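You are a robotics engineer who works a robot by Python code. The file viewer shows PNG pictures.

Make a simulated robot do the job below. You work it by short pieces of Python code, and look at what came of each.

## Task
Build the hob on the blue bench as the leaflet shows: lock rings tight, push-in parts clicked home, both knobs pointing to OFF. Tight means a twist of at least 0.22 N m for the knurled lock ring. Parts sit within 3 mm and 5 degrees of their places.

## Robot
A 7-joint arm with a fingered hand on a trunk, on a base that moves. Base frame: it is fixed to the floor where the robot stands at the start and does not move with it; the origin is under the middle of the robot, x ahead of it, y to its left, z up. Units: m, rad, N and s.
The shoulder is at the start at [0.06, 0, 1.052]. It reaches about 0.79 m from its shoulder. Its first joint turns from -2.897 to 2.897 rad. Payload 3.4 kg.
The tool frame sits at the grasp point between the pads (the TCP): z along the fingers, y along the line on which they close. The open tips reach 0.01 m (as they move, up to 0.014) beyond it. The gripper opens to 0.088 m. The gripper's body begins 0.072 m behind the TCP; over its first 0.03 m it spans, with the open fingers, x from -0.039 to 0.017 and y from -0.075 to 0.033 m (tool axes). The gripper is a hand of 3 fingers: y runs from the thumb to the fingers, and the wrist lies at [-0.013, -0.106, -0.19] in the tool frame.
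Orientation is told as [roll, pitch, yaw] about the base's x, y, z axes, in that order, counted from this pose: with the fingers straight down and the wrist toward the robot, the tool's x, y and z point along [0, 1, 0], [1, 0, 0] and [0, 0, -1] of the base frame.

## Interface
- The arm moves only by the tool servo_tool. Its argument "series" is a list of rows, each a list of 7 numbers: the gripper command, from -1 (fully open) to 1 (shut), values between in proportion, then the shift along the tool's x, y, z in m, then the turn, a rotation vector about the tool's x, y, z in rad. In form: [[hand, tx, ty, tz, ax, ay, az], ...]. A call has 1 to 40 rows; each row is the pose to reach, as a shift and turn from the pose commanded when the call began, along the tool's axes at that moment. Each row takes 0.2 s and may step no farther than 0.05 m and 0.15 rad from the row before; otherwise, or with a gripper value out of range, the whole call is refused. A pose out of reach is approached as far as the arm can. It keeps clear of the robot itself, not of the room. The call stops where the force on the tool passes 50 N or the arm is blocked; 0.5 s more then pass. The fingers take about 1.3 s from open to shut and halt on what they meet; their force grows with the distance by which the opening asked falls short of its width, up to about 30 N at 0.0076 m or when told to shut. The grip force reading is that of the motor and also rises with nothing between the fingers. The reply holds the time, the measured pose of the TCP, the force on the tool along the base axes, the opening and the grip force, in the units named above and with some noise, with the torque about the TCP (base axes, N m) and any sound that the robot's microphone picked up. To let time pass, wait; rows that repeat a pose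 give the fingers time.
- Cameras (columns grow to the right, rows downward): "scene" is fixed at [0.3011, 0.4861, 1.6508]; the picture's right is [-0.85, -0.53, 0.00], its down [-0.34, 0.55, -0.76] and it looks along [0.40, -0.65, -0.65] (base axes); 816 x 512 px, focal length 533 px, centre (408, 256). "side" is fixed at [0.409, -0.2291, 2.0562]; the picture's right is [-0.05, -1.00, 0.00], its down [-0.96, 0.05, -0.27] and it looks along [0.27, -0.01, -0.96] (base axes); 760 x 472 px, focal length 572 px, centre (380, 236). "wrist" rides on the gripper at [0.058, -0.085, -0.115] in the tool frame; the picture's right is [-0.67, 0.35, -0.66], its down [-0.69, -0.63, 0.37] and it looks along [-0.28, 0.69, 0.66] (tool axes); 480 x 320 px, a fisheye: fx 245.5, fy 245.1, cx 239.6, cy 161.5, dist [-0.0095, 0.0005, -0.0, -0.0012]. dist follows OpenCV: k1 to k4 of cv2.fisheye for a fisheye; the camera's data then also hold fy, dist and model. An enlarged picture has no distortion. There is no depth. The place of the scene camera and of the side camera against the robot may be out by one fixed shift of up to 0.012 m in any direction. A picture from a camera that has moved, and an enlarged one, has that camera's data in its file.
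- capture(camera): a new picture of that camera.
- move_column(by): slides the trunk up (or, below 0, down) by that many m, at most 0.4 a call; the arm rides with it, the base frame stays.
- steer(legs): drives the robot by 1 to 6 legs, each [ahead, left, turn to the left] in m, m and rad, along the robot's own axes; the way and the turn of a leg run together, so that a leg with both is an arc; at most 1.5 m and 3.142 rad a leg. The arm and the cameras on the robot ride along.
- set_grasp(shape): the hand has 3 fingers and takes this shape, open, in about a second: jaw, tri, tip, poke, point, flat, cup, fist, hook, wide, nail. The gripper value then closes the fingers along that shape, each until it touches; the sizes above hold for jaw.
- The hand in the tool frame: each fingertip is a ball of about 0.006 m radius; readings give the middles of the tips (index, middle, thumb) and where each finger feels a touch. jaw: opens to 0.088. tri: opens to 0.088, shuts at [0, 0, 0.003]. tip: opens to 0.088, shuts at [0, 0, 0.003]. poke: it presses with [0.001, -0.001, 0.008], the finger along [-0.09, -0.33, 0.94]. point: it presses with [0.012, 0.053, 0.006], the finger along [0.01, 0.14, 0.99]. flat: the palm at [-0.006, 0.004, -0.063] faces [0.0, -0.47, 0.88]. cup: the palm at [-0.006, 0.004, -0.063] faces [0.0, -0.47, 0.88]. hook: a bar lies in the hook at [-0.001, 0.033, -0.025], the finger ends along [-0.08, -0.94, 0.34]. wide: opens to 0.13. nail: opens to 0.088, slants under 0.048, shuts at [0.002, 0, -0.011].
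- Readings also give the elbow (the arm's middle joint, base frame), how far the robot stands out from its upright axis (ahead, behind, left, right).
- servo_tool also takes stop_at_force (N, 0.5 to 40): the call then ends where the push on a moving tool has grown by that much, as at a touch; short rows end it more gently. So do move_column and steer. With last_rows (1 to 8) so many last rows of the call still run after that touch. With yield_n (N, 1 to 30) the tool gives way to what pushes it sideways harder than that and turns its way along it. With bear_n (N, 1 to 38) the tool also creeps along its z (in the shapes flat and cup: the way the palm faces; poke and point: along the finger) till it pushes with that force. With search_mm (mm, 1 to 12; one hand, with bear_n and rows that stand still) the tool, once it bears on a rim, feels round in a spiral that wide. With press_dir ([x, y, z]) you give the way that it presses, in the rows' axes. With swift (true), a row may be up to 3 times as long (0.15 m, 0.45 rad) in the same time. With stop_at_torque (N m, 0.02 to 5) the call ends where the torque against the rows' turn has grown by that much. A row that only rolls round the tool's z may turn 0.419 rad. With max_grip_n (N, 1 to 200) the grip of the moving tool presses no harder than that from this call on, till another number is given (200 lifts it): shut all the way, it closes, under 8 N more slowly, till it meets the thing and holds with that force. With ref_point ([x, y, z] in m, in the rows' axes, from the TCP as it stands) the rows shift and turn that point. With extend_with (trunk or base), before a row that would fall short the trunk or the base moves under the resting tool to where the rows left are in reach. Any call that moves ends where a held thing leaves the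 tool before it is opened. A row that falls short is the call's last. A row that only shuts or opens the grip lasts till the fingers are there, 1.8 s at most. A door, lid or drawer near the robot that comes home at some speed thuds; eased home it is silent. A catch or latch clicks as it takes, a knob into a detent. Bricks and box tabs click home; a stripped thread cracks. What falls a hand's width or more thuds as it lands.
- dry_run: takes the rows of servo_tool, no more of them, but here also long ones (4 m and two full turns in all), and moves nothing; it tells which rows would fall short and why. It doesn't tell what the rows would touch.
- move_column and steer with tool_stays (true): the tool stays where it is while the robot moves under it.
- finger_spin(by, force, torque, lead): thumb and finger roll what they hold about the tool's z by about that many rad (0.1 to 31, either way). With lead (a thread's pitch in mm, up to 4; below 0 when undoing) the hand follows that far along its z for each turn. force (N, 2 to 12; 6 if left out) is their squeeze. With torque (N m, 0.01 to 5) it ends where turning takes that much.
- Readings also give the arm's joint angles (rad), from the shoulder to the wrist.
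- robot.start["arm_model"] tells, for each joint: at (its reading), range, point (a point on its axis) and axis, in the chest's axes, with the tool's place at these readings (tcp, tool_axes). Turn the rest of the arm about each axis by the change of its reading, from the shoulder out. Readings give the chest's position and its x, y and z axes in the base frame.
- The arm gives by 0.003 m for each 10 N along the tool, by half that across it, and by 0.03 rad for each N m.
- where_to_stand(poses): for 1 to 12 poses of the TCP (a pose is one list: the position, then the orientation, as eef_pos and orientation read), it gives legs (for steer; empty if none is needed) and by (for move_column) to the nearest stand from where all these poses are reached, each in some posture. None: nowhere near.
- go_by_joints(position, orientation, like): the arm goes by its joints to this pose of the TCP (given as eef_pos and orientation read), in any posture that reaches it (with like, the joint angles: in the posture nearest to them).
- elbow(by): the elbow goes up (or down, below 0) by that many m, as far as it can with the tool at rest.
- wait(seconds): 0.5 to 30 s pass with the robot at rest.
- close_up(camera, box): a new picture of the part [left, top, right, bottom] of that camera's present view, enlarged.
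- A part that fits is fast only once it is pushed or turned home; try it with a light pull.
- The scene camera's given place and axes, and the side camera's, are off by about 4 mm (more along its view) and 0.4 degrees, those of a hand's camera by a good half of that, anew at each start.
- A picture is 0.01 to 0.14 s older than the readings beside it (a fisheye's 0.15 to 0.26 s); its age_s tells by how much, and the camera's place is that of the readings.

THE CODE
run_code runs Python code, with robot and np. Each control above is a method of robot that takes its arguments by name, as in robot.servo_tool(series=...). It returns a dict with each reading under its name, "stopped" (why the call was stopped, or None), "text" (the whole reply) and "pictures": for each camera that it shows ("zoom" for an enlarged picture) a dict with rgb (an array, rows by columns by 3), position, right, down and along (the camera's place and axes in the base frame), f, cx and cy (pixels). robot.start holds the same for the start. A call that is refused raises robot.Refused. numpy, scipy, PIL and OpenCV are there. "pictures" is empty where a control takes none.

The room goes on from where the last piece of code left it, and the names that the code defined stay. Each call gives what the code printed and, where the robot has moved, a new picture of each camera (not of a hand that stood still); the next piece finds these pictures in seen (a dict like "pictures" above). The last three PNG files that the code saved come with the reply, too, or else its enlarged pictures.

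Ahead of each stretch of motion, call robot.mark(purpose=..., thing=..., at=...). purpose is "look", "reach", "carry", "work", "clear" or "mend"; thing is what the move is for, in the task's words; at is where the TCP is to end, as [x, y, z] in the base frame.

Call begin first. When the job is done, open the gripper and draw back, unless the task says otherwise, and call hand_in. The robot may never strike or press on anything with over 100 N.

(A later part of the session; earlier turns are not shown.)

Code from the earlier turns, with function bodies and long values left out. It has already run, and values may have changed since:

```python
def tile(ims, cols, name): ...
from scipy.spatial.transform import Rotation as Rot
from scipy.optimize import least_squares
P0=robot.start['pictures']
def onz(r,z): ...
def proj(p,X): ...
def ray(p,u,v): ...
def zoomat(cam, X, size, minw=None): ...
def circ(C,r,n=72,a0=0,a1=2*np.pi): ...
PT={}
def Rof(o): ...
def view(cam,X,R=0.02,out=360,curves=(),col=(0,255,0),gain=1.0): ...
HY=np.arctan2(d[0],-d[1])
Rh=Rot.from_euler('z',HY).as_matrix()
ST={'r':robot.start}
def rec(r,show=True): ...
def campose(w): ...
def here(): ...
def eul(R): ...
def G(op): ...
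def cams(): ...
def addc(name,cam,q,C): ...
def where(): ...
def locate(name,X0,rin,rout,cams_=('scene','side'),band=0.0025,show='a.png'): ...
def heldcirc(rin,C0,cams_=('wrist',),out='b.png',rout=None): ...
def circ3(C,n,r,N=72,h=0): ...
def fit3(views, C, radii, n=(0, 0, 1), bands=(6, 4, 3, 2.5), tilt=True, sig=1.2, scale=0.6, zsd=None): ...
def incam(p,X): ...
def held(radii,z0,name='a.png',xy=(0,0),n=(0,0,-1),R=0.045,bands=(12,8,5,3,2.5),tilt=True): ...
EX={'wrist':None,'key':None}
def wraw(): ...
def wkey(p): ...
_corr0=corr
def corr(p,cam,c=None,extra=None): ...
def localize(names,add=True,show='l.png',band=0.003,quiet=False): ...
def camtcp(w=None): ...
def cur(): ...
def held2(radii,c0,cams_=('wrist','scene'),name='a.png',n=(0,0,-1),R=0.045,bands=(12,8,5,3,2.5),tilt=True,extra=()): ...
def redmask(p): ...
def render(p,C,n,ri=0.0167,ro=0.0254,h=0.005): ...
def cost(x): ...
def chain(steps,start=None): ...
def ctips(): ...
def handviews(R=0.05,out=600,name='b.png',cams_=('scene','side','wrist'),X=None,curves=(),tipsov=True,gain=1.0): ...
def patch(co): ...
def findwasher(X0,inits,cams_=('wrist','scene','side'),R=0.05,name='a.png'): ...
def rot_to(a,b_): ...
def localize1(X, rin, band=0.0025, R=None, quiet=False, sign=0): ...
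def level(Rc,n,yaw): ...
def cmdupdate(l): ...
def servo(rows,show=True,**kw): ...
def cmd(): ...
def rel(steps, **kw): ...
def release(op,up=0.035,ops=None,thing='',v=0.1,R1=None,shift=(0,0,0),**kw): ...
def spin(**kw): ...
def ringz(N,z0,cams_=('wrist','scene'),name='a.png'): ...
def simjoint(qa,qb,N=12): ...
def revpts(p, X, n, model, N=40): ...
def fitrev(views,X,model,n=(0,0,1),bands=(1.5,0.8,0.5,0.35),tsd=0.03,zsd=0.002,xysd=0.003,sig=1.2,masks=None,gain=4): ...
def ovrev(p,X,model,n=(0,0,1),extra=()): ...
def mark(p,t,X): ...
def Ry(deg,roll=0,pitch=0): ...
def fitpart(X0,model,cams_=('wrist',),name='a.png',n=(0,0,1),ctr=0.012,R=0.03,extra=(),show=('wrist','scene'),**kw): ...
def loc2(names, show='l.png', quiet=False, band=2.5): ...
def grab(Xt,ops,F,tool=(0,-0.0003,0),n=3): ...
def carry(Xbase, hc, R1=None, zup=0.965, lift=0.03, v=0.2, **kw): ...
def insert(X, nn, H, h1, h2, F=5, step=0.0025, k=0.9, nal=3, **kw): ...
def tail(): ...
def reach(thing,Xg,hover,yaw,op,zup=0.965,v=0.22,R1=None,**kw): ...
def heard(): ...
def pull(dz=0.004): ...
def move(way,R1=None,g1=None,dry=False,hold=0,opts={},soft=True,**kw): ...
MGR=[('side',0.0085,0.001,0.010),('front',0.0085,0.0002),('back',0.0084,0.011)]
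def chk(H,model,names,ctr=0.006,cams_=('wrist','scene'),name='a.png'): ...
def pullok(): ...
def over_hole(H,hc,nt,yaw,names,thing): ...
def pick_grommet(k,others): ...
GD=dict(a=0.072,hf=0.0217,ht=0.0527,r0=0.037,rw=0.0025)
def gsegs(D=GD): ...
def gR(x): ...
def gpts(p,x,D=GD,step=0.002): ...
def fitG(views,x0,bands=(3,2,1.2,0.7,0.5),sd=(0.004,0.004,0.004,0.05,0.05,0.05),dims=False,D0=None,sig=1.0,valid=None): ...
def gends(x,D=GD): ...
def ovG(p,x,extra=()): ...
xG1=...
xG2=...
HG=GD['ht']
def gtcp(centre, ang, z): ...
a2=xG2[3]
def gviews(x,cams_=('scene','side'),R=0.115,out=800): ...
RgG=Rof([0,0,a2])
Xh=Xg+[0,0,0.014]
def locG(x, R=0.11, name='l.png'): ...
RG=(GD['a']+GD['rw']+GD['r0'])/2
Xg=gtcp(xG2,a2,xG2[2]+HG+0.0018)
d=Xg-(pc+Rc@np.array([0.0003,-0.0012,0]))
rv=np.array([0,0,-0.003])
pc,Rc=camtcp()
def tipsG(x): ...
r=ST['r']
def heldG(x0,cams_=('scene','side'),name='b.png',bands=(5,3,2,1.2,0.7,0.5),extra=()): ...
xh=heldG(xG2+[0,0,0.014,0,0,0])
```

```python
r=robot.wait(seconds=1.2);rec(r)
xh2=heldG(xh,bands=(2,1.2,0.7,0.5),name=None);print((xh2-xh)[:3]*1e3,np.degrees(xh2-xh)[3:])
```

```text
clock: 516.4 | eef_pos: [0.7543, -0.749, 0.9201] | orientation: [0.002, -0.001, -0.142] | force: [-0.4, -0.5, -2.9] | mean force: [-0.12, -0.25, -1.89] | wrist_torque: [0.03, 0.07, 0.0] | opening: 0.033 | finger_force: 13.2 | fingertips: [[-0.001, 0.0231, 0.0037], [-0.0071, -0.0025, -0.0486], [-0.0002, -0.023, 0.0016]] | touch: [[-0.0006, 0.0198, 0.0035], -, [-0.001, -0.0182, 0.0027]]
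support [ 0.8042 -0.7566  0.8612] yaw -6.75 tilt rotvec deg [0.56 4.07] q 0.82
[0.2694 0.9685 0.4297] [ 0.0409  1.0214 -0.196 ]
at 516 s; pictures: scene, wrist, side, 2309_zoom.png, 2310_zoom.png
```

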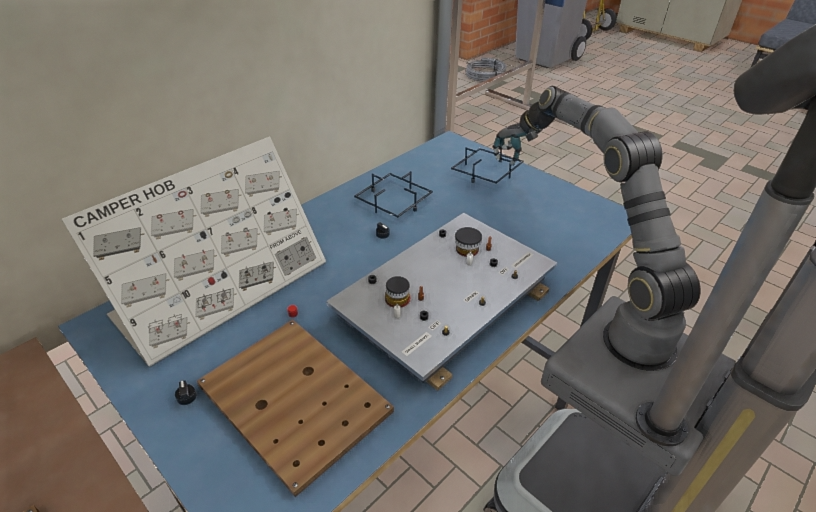

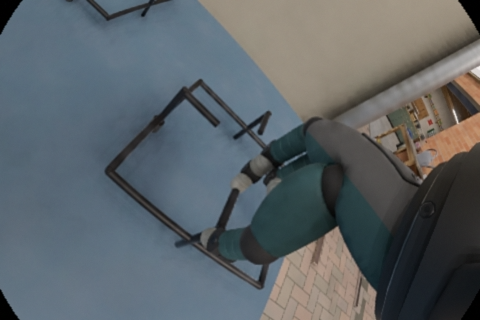

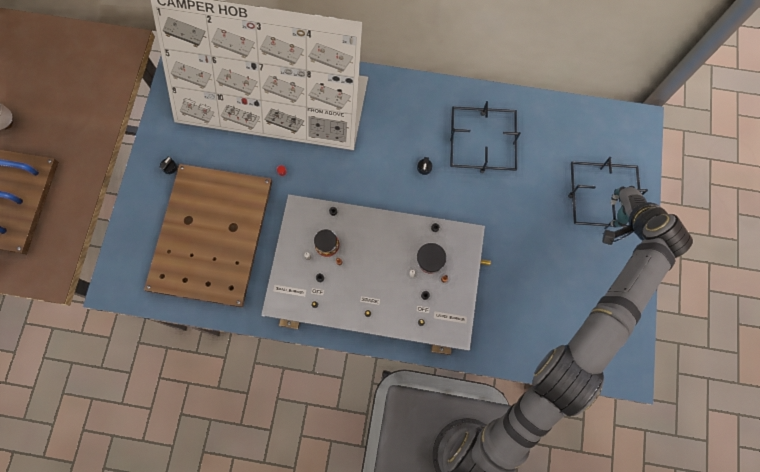

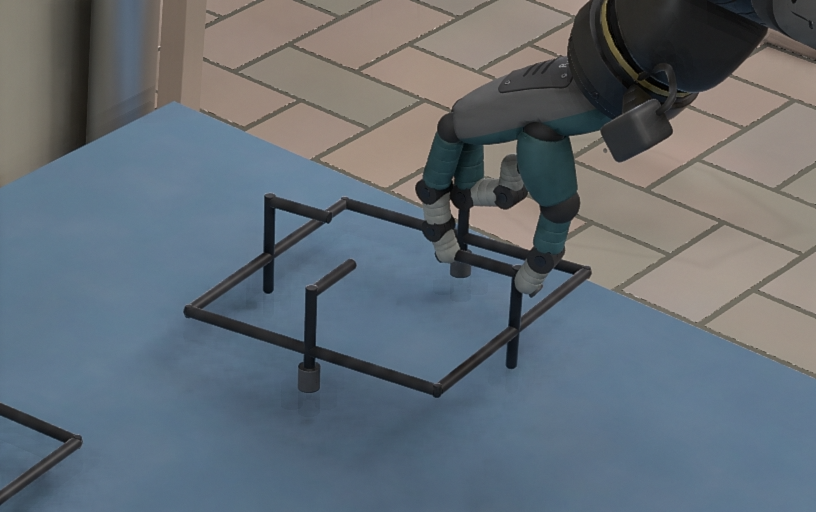

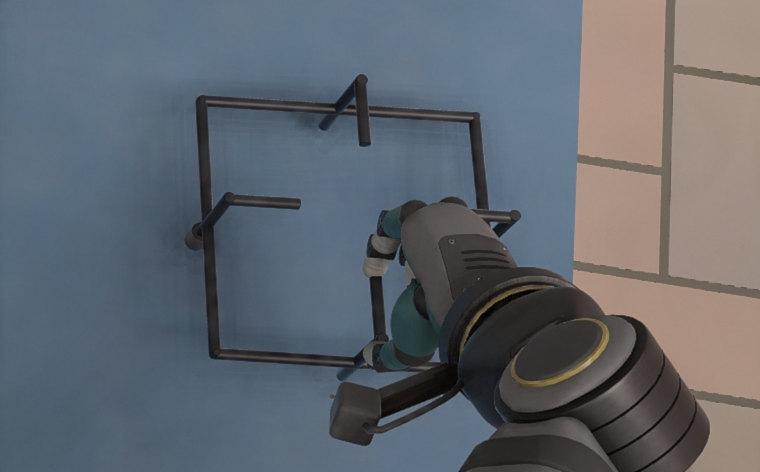

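```python
def gtool(x):
    pc,Rc=cmd();return Rc.T@(x[:3]-pc),Rc.T@gR(x)
def gpose(hc,hR):
    pc,Rc=cmd();Rg=Rc@hR;z_=Rg[:,2];rv=np.cross([0,0,1],z_);rv=rv/np.linalg.norm(rv)*np.arcsin(np.linalg.norm(rv)) if np.linalg.norm(rv)>1e-9 else rv
    Rz_=Rot.from_rotvec(-rv).as_matrix()@Rg;return np.r_[pc+Rc@hc,np.arctan2(Rz_[1,0],Rz_[0,0]),rv[:2]]
GZ=PT['gFR'][2]
CR_=(PT['gFR']+PT['gBR'])/2;CL_=(PT['gFL']+PT['gBL'])/2
YR=np.arctan2(*(PT['gBR']-PT['gFR'])[[1,0]]);YL=np.arctan2(*(PT['gBL']-PT['gFL'])[[1,0]]);print(np.degrees([YR,YL,HY]))
xa=(xh+xh2)/2;hcG,hRG=gtool(xa)
R1=Rot.from_euler('z',YR).as_matrix()@hRG.T;Xt=CR_+[0,0,0.024]-R1@hcG;p0,_=cmd();print(eul(R1),Xt)
way=[np.r_[p0[:2],1.03]-Rh[:,0]*0.02,Xt+[0,0,0.045],Xt]
kw=dict(R1=R1,v=0.16,acc=0.25,rot=(0.02,0.5),blend=[(0.08,0.1),(0.035,0.015)])
move(way,dry=True,**kw);move(way,**kw)
ex=[circ(PT[k]+[0,0,0.0112],0.0035,40) for k in ('gFR','gBR')]
xh=heldG(gpose(hcG,hRG),extra=ex)
def legs(x,F,B):
    Rg=gR(x);a=x[:3]-Rg[:,0]*GD['a'];b=x[:3]+Rg[:,0]*GD['a']
    if np.linalg.norm(a-PT[F])>np.linalg.norm(b-PT[F]): a,b=b,a
    print('front leg',np.round((a-PT[F])*1e3,2),'back leg',np.round((b-PT[B])*1e3,2),'feet',np.round([(x[:3]+s*Rg[:,1]*GD['a'])[2]*1e3-GZ*1e3 for s in (1,-1)],2))
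legs(xh,'gFR','gBR')
```

```text
[-12.4557 -12.4485 -12.2914]
[ 0.0115 -0.0732 -0.2442] [ 0.6153 -0.3444  0.989 ]
22 every row is in reach
clock: 519.5 | eef_pos: [0.6672, -0.5152, 1.0356] | orientation: [0.007, -0.079, -0.247] | force: [0.5, -0.9, -0.1] | wrist_torque: [0.01, 0.07, 0.0] | opening: 0.0237 | finger_force: 0.0 | fingertips: [[-0.0003, 0.0192, 0.0039], [-0.0071, -0.0043, -0.04], [0.0004, -0.0205, 0.0034]] | joints allow a turn about the tool's z of: [1.92, -2.094] | stopped in row 14: the held thing left the tool; the commanded pose is now the measured one
support [ 0.7212 -0.5298  0.9781] yaw -12.27 tilt rotvec deg [-0.32  1.18] q 0.64
front leg [  52.49 -172.29   69.8 ] back leg [  52.54 -171.85   67.04] feet [67.72 69.13]
at 520 s; pictures: scene, wrist, side, b.png
```

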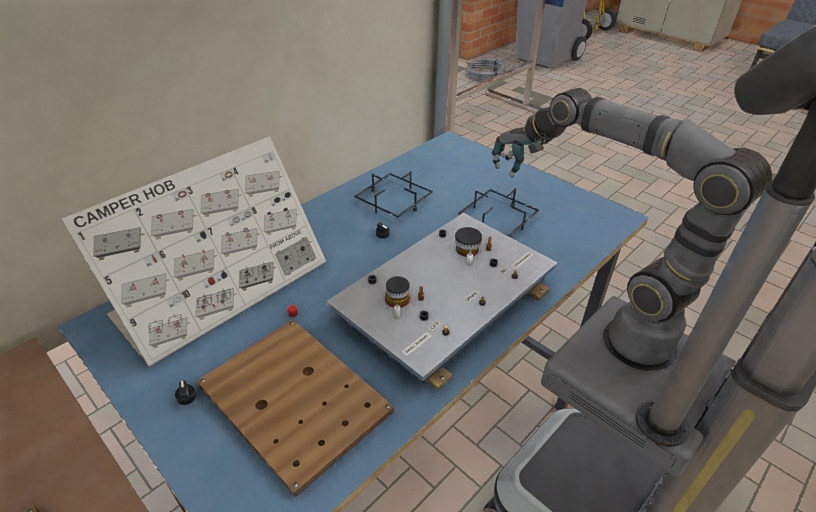

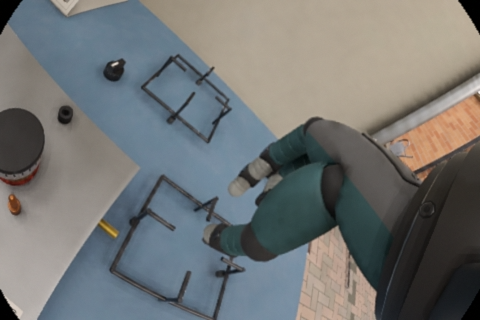

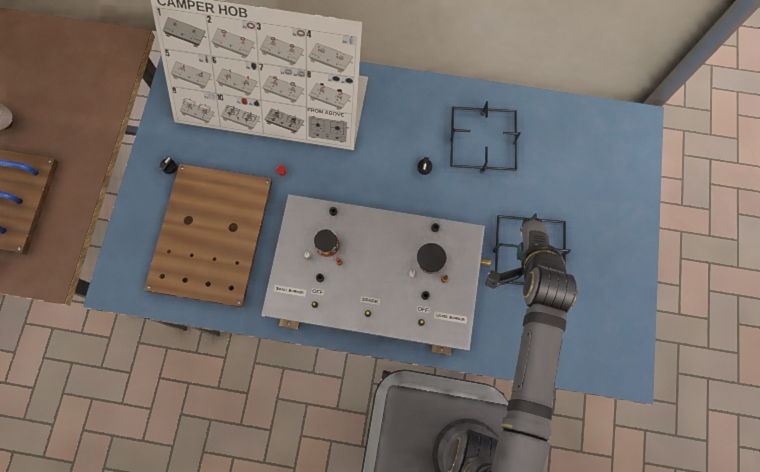

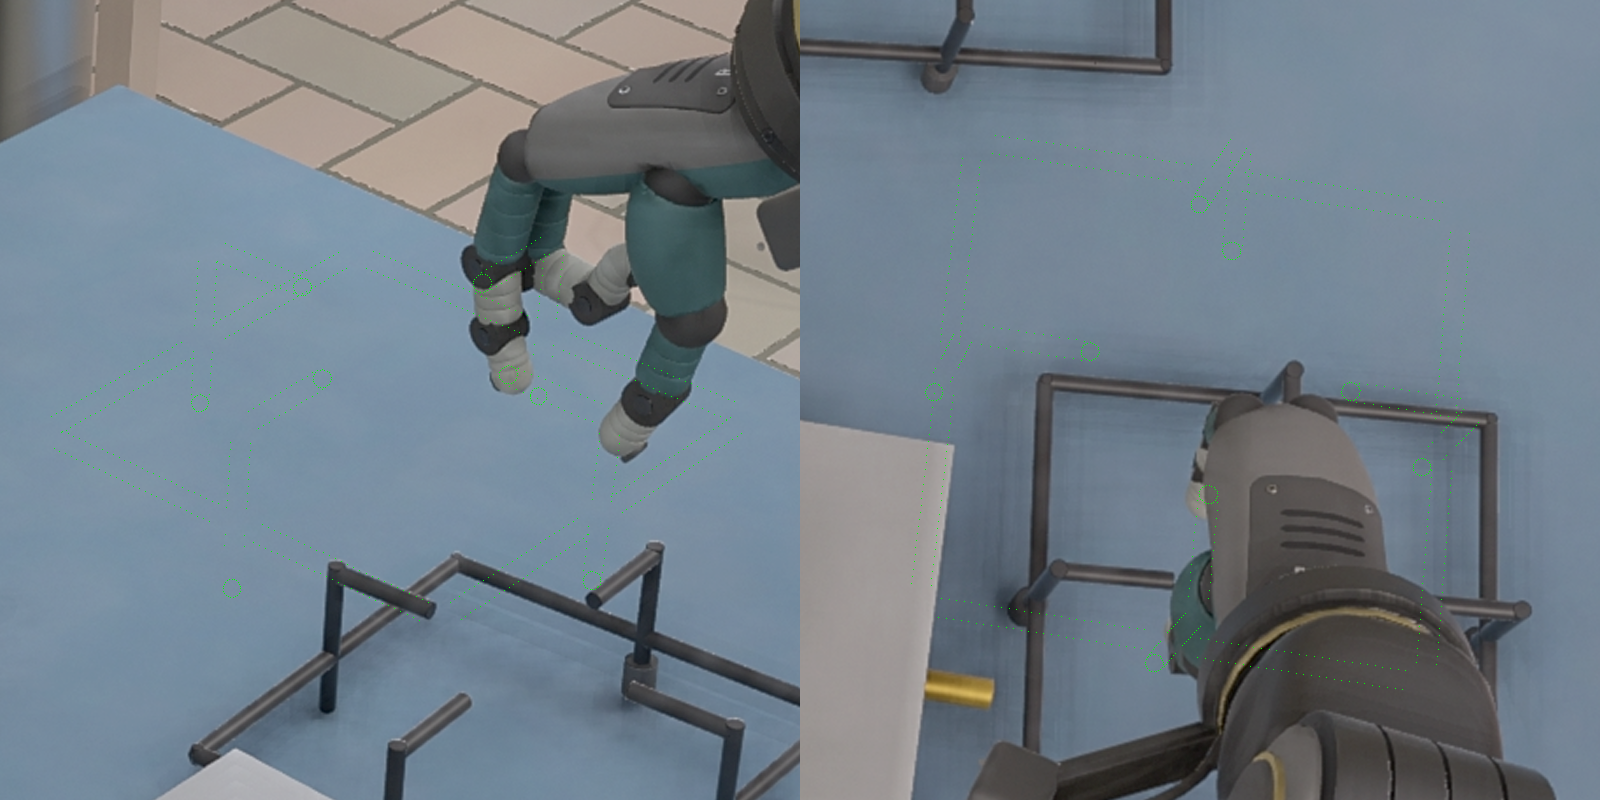

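```python
print(ST['r']['text'][-400:])
ps_=corr(P0['scene'],'scene')
pside=corr(robot.capture(camera='side')['pictures']['side'],'side')
a=onz(ray(pside,497,216),0.8708);b=onz(ray(pside,566,221),0.8708);print(a,b,np.linalg.norm(a-b))
ey=(a-b)/np.linalg.norm(a-b);ex_=np.cross(ey,[0,0,1]);c0=(a+b)/2-ex_*0.0721
x0=np.r_[c0[:2],0.8493,np.arctan2(ex_[1],ex_[0]),0,0]
vs=gviews(x0,('scene','side','wrist'));xG2,q_=fitG(vs,x0,bands=(4,3,2,1.2,0.7,0.5));print(xG2,np.degrees(xG2[3:]),q_,Rh.T@xG2[:3])
tile([ovG(p,xG2) for p in vs[:2]],2,'b.png')
X,nn=fitpart(PT['gBR'],MGR,cams_=('scene','side'),show=('scene','side'),zsd=0.002,tsd=0.03,ctr=0.006,R=0.02,name=None);print('gBR',(X-PT['gBR'])*1e3)
```

```text
a turn about the tool's z of: [1.92, -2.094]
trunk travel left (down, up): [-0.414, 0.176]
robot x, y, heading: [0.2199, -0.4112, -0.218]
stands out: [0.497, 0.248, 0.274, 0.273]
chest position: [0.2196, -0.4073, 0.9395]
chest axes: [[0.9754, -0.2203, 0.0001], [0.2203, 0.9754, 0.0], [-0.0001, 0.0001, 1.0]]
stopped in row 14: the held thing left the tool; the commanded pose is now the measured one
[ 0.7721 -0.5151  0.8708] [ 0.7532 -0.6641  0.8708] 0.15011422645796194
[ 0.6893 -0.5789  0.8491 -0.1433  0.0008 -0.0035] [-8.2128  0.0452 -0.1987] 0.682475884244373 [ 0.7967 -0.4189  0.8491]
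part [ 0.7392 -0.3733  0.9098] tilt [-0.69  0.35] q 0.79
gBR [ 0.0868 -0.0535  0.1707]
at 520 s; pictures: b.png
```

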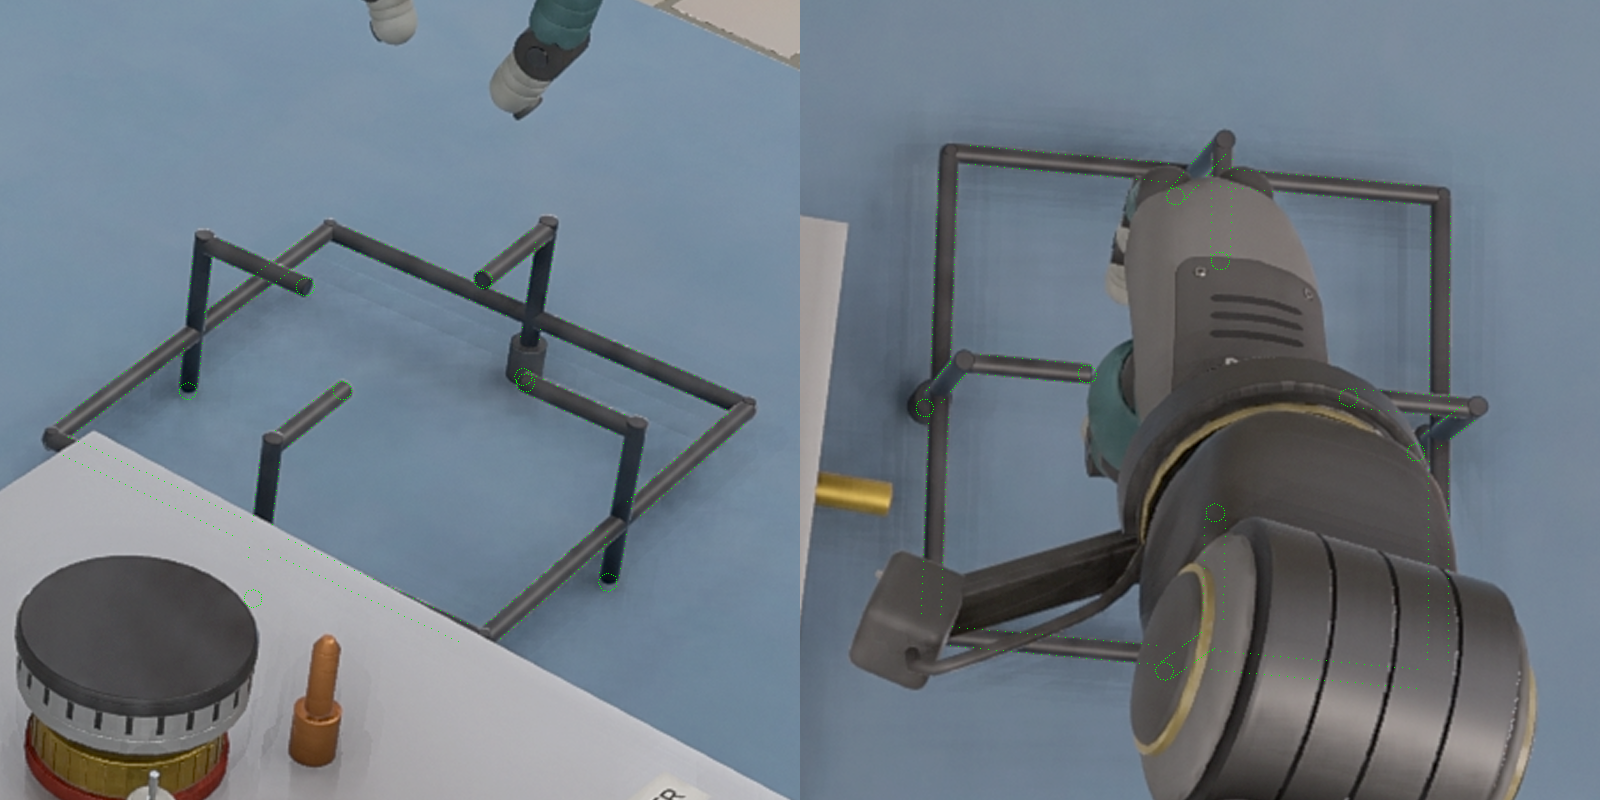

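```python
a2=xG2[3];PITCH=np.radians(5)
Xg=gtcp(xG2,a2,0.8493+HG-0.0015);RgG=Rof([0,PITCH,a2])
mark('mend','pan support',Xg)
Xh=Xg+[0,0,0.017];move([Xh+[0,0,0.05],Xh],R1=RgG,g1=G(0.054),rot=(0,0.7),gr=(0,0.5),v=0.16,blend=[(0.06,0.03)])
xG2[2]=0.8492;xG2[4:]=0
vs=gviews(xG2);x_,q_=fitG(vs,xG2,bands=(1.5,0.8,0.5),sd=(0.002,0.002,0.0002,0.02,0.001,0.001));print((x_-xG2)[:3]*1e3,np.degrees(x_-xG2)[3:],q_);xG2=x_;a2=xG2[3];Xg=gtcp(xG2,a2,xG2[2]+HG-0.0015)
locG(xG2)
pc,Rc=camtcp();print('tcp-target',(pc-Xg)*1e3,'ang',np.degrees(eul(Rc)-[0,PITCH,a2]),'reading-cam',(here()[0]-pc)*1e3,'cmd-cam',(cmd()[0]-pc)*1e3);tipsG(xG2)
```

```text
clock: 521.9 | eef_pos: [0.6342, -0.5721, 0.9166] | orientation: [0.001, 0.082, -0.144] | force: [-0.5, -0.5, -0.2] | wrist_torque: [0.01, 0.0, 0.01] | opening: 0.0537 | finger_force: 0.1 | fingertips: [[0.0, 0.0329, 0.0041], [-0.0071, -0.0043, -0.04], [0.0001, -0.0335, 0.0035]] | joints allow a turn about the tool's z of: [2.793, -2.269]
[-0.091   0.0427 -0.1548] [ 0.0485 -0.0058 -0.0269] 0.8210313447927199
support fit q 0.86 corr [-1.14 -0.03  0.62  1.09 -2.04 -1.11]
tcp-target [ 0.6454 -0.7544 16.8295] ang [ 0.0916 -0.2586 -0.0689] reading-cam [-0.3545 -0.437  -0.3212] cmd-cam [-0.4511  0.1607  0.0521]
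tips in the support frame (mm) [[-22.6, -0.7, 61.1], [-88.7, -0.5, 67.2]] bar height 52.5
at 522 s; pictures: scene, wrist, side, l.png
```

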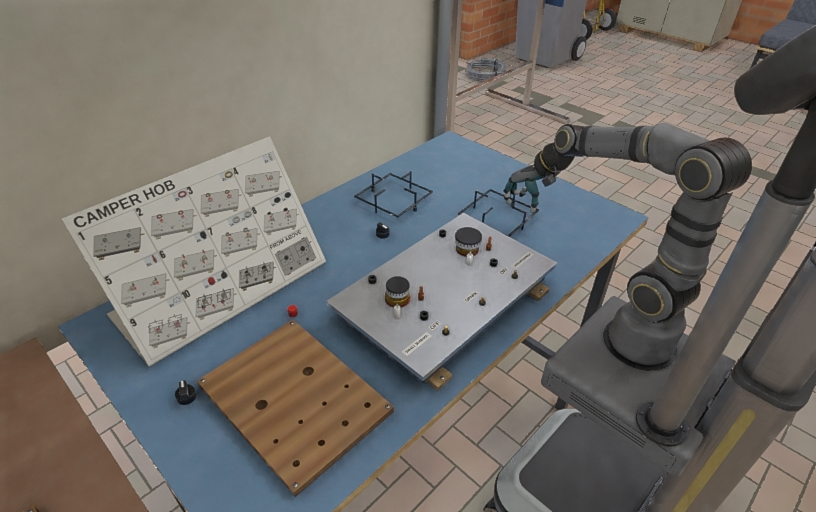

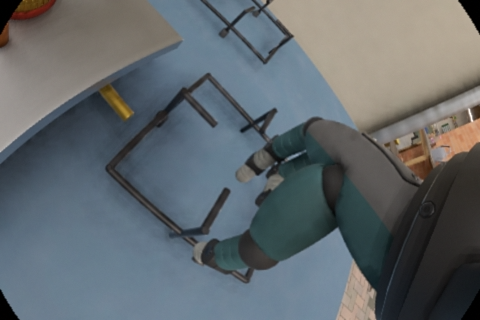

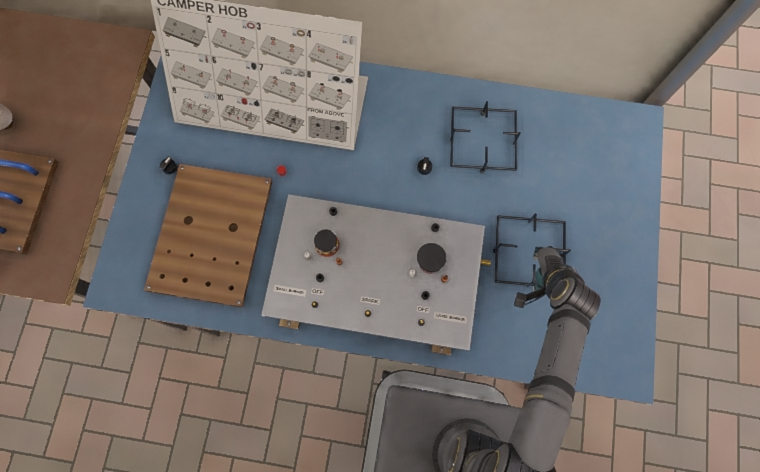

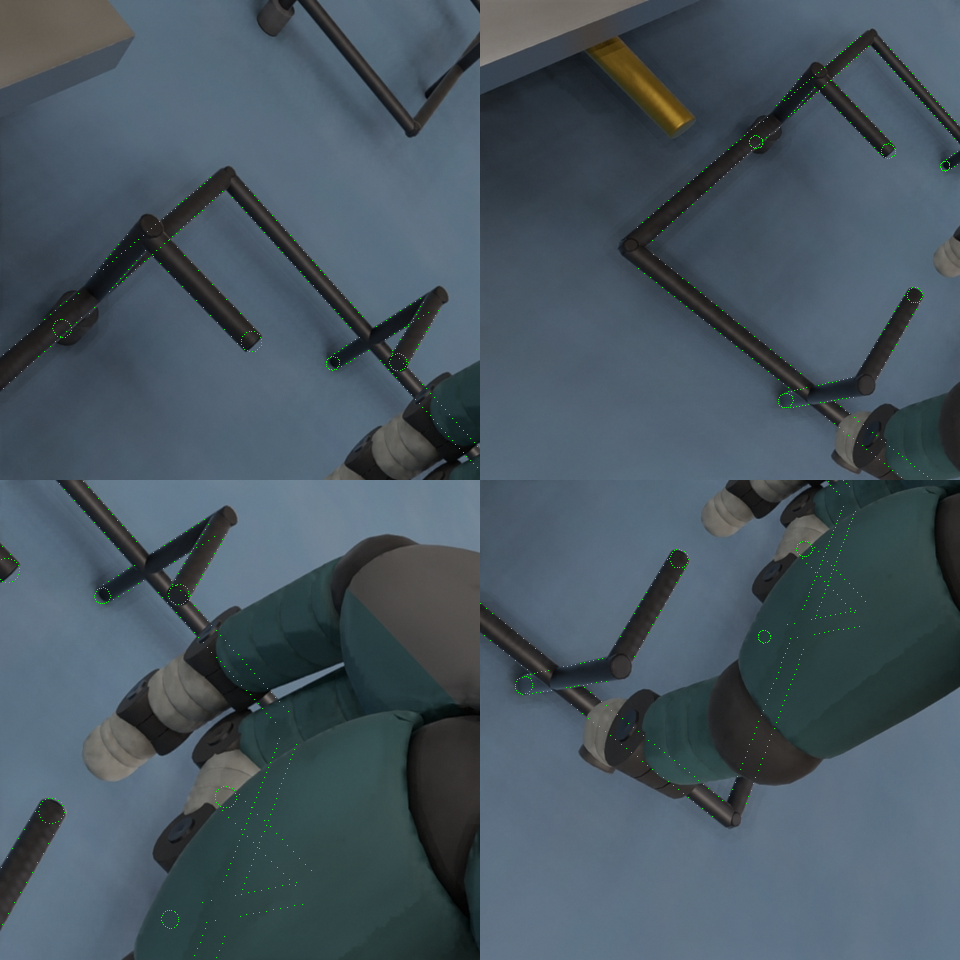

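```python
Rg=gR(xG2);d=Rg@np.array([-0.0003,0.0006,-0.0167])
rel([(d*[0.7,0.7,0.35],G(0.052)),(d*[1,1,0.75],G(0.049)),(d*[1,1,0.95],G(0.046)),(d,G(0.046))])
locG(xG2,name=None);tipsG(xG2)
T_=(ctips()[[0,2]]-xG2[:3])@Rg;d=Rg@np.array([0,-np.clip(T_[:,1].mean(),-0.0015,0.0015)*0.8,0]);print(d)
rel([(d,G(0.036)),(d,G(0.023)),(d,G(0.023))],max_grip_n=15)
r=ST['r'];assert 0.026<r['opening']<0.041 and r['finger_force']>5
rel([([0,0,z_],None) for z_ in (0.002,0.006,0.011,0.015,0.017,0.017)]);tail()
xh=heldG(xG2+[0,0,0.014,0,0,0],cams_=('scene','side'))
handviews(0.035,600,cams_=('wrist','scene'),name='a.png')
```

```text
clock: 523.1 | eef_pos: [0.6335, -0.5712, 0.9013] | orientation: [0.001, 0.082, -0.144] | force: [-0.8, 0.2, 1.4] | wrist_torque: [-0.02, -0.01, 0.0] | opening: 0.0454 | finger_force: 0.1 | fingertips: [[-0.0005, 0.0288, 0.0031], [-0.0081, -0.0031, -0.0396], [-0.0001, -0.0293, 0.0028]] | joints allow a turn about the tool's z of: [2.967, -2.443]
support fit q 0.87 corr [-0.9   0.94  0.27 -0.1  -0.51  0.9 ]
tips in the support frame (mm) [[-27.1, -1.2, 45.0], [-85.0, -0.7, 50.2]] bar height 52.5
[ 0.0001  0.0008 -0.    ]
clock: 524.8 | eef_pos: [0.6332, -0.5708, 0.9013] | orientation: [0.001, 0.082, -0.144] | force: [-0.3, 0.2, 0.1] | mean force: [0.12, 0.91, 0.17] | wrist_torque: [0.01, -0.01, -0.01] | opening: 0.0196 | finger_force: 0.0 | fingertips: [[-0.0005, 0.0164, 0.0032], [-0.0069, -0.003, -0.041], [0.0008, -0.018, 0.0029]] | joints allow a turn about the tool's z of: [2.967, -2.443] | stopped in row 3: the held thing left the tool; the commanded pose is now the measured one
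Traceback (most recent call last):
  File "code175", line 7, in <module>
    r=ST['r'];assert 0.026<r['opening']<0.041 and r['finger_force']>5
                     ^^^^^^^^^^^^^^^^^^^^^^^^^^^^^^^^^^^^^^^^^^^^^^^^
AssertionError
at 525 s; pictures: scene, wrist, side, 2347_zoom.png, 2349_zoom.png, 2351_zoom.png
```

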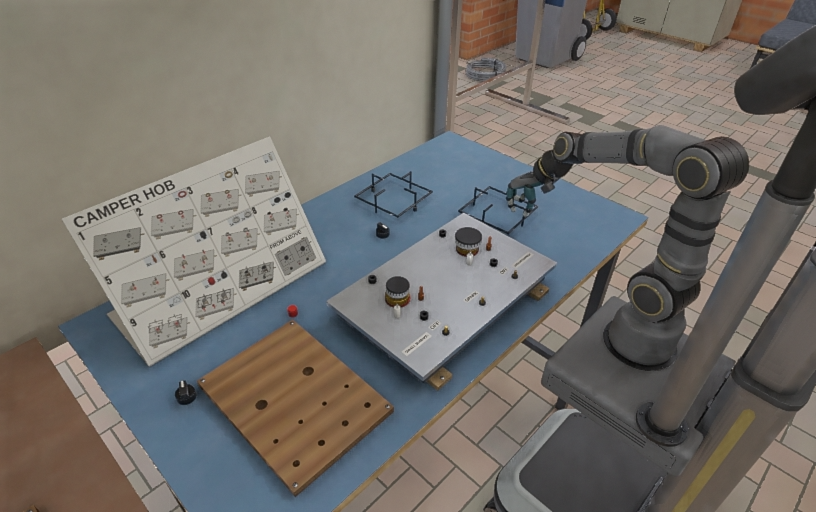

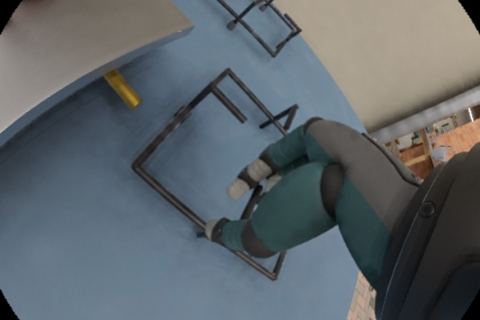

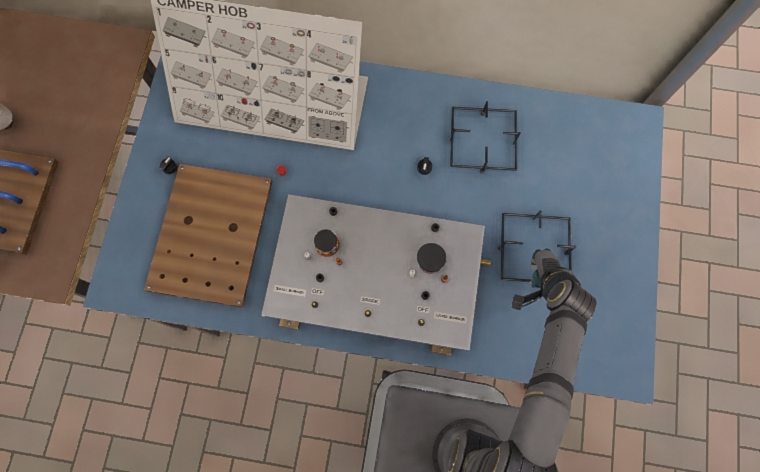

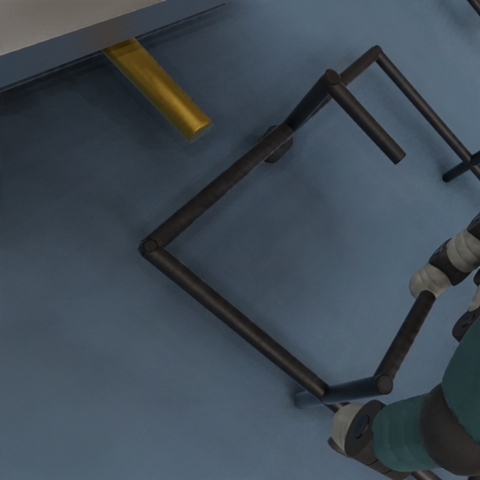

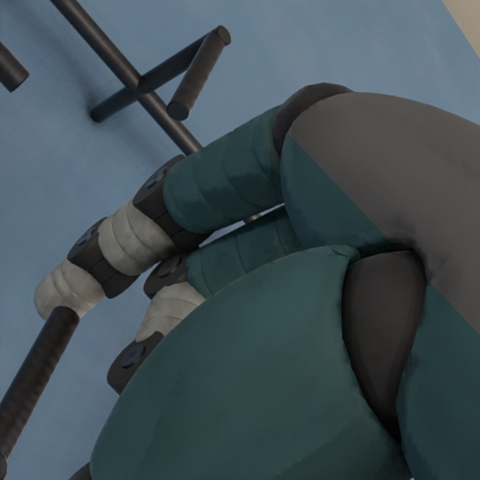

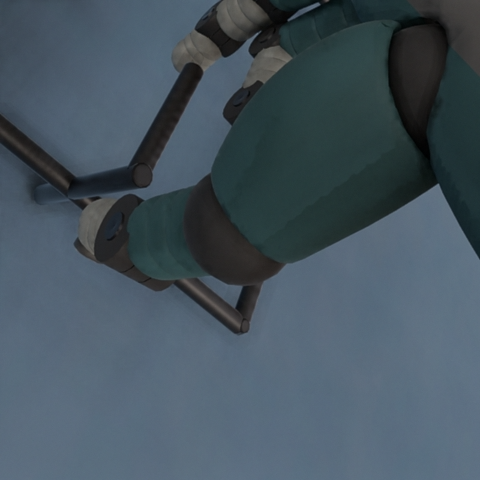

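```python
x0=xG2.copy();x0[:3]+=gR(xG2)@np.array([0.005,-0.011,0])
vs=gviews(x0,('scene','side'));xG2,q_=fitG(vs,x0,bands=(6,4,3,2,1.2,0.7,0.5),sd=(0.006,0.006,0.0005,0.08,0.005,0.005));print(xG2,np.degrees(xG2[3:]),q_,Rh.T@xG2[:3])
locG(xG2,name=None);tipsG(xG2)
tile([ovG(p,xG2) for p in vs],2,'b.png')
handviews(0.035,700,cams_=('wrist','scene','side'),name='a.png',X=cur()[0]+[0,0,0.008])
```

```text
[ 0.6955 -0.5915  0.8491 -0.1252 -0.0006 -0.0002] [-7.1726 -0.0325 -0.0127] 0.8255102040816327 [ 0.8055 -0.4299  0.8491]
support fit q 0.86 corr [-1.    0.89  0.19 -0.83 -0.2  -0.36]
tips in the support frame (mm) [[-47.8, 11.6, 46.0], [-82.1, 13.6, 49.2]] bar height 52.5
at 525 s; pictures: b.png
```

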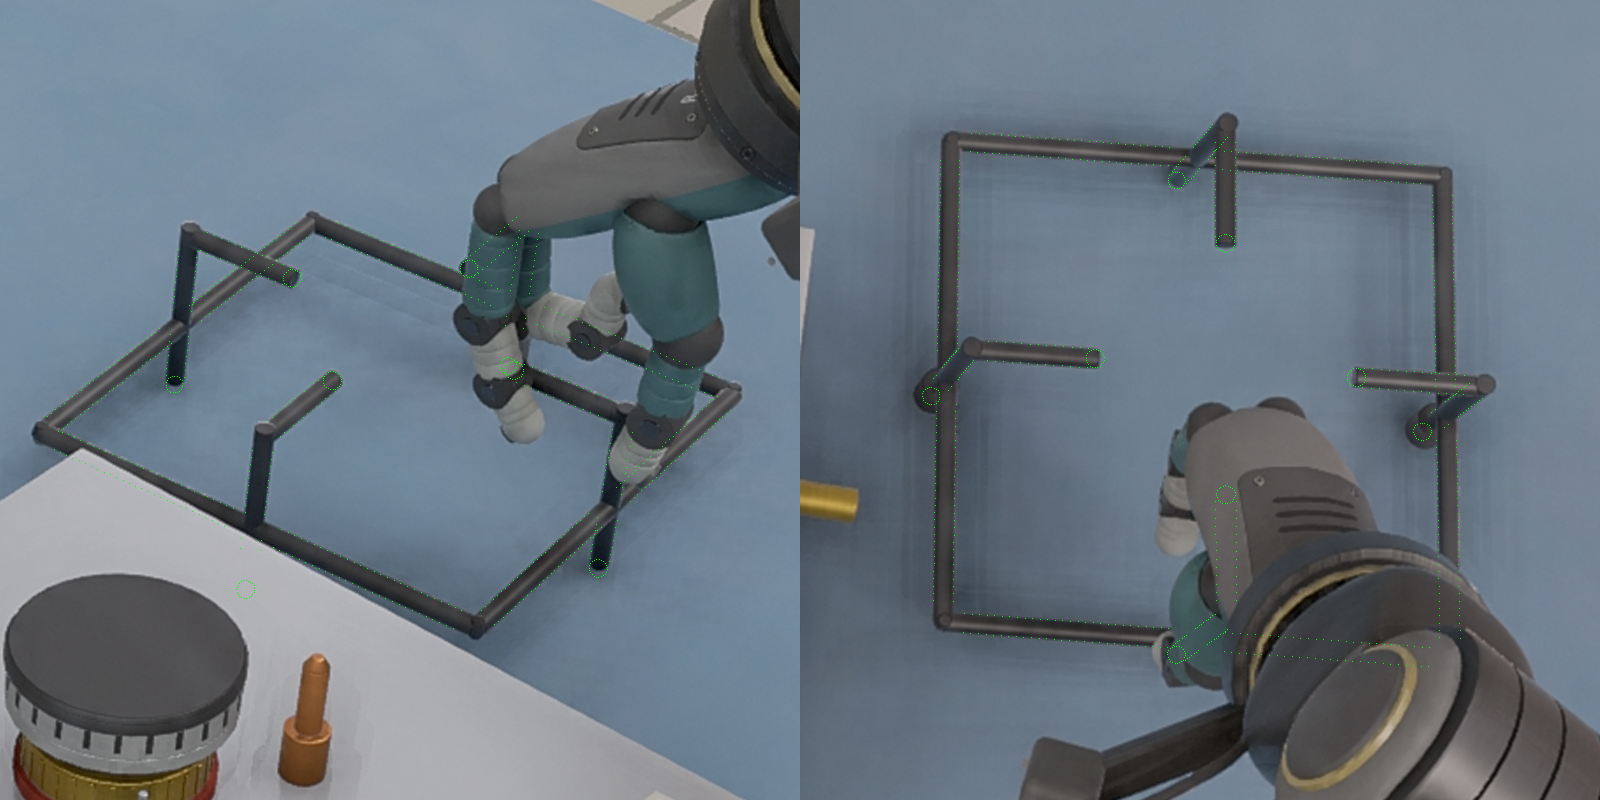

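```python
print(GD,HG,RG,xG2,xG1)
print(ST['r']['text'])
from PIL import Image
a=view('scene',xG2[:3]+[0,0,0.03],0.13,800,gain=1.3);b=view('side',xG2[:3]+[0,0,0.03],0.13,800,gain=1.3)
tile([ovG(a,xG2),ovG(b,xG2)],2,'a.png')
w=robot.capture(camera='wrist')['pictures']['wrist'];Image.fromarray(w['rgb']).resize((1200,800),Image.LANCZOS).save('w.png')
s=robot.capture(camera='scene')['pictures']['scene'];Image.fromarray(s['rgb']).resize((1632,1024),Image.LANCZOS).save('s.png')
```

```text
{'a': np.float64(0.072104916455309), 'hf': np.float64(0.021534626076724312), 'ht': np.float64(0.05254652191418868), 'r0': 0.0368, 'rw': np.float64(0.002738143936894945)} 0.05254652191418868 0.055821530196101976 [ 0.6955 -0.5915  0.8491 -0.1252 -0.0006 -0.0002] [ 0.9581 -0.5056  0.8493  1.4608  0.0001 -0.0007]
clock: 524.8
eef_pos: [0.6332, -0.5708, 0.9013]
orientation: [0.001, 0.082, -0.144]
force: [-0.3, 0.2, 0.1]
mean force: [0.12, 0.91, 0.17]
wrist_torque: [0.01, -0.01, -0.01]
opening: 0.0196
finger_force: 0.0
shape: tip
fingertips: [[-0.0005, 0.0164, 0.0032], [-0.0069, -0.003, -0.041], [0.0008, -0.018, 0.0029]]
joint angles: [0.15, -0.094, -0.138, 2.115, 0.319, 0.611, -0.583]
elbow: [0.2869, -0.4262, 1.2033]
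joints allow a turn about the tool's z of: [2.967, -2.443]
trunk travel left (down, up): [-0.414, 0.176]
robot x, y, heading: [0.2199, -0.4111, -0.218]
stands out: [0.482, 0.248, 0.274, 0.273]
chest position: [0.2192, -0.4069, 0.9395]
chest axes: [[0.9754, -0.2203, 0.0005], [0.2203, 0.9754, -0.0004], [-0.0004, 0.0005, 1.0]]
stopped in row 3: the held thing left the tool; the commanded pose is now the measured one
at 525 s; pictures: a.png, w.png, s.png
```

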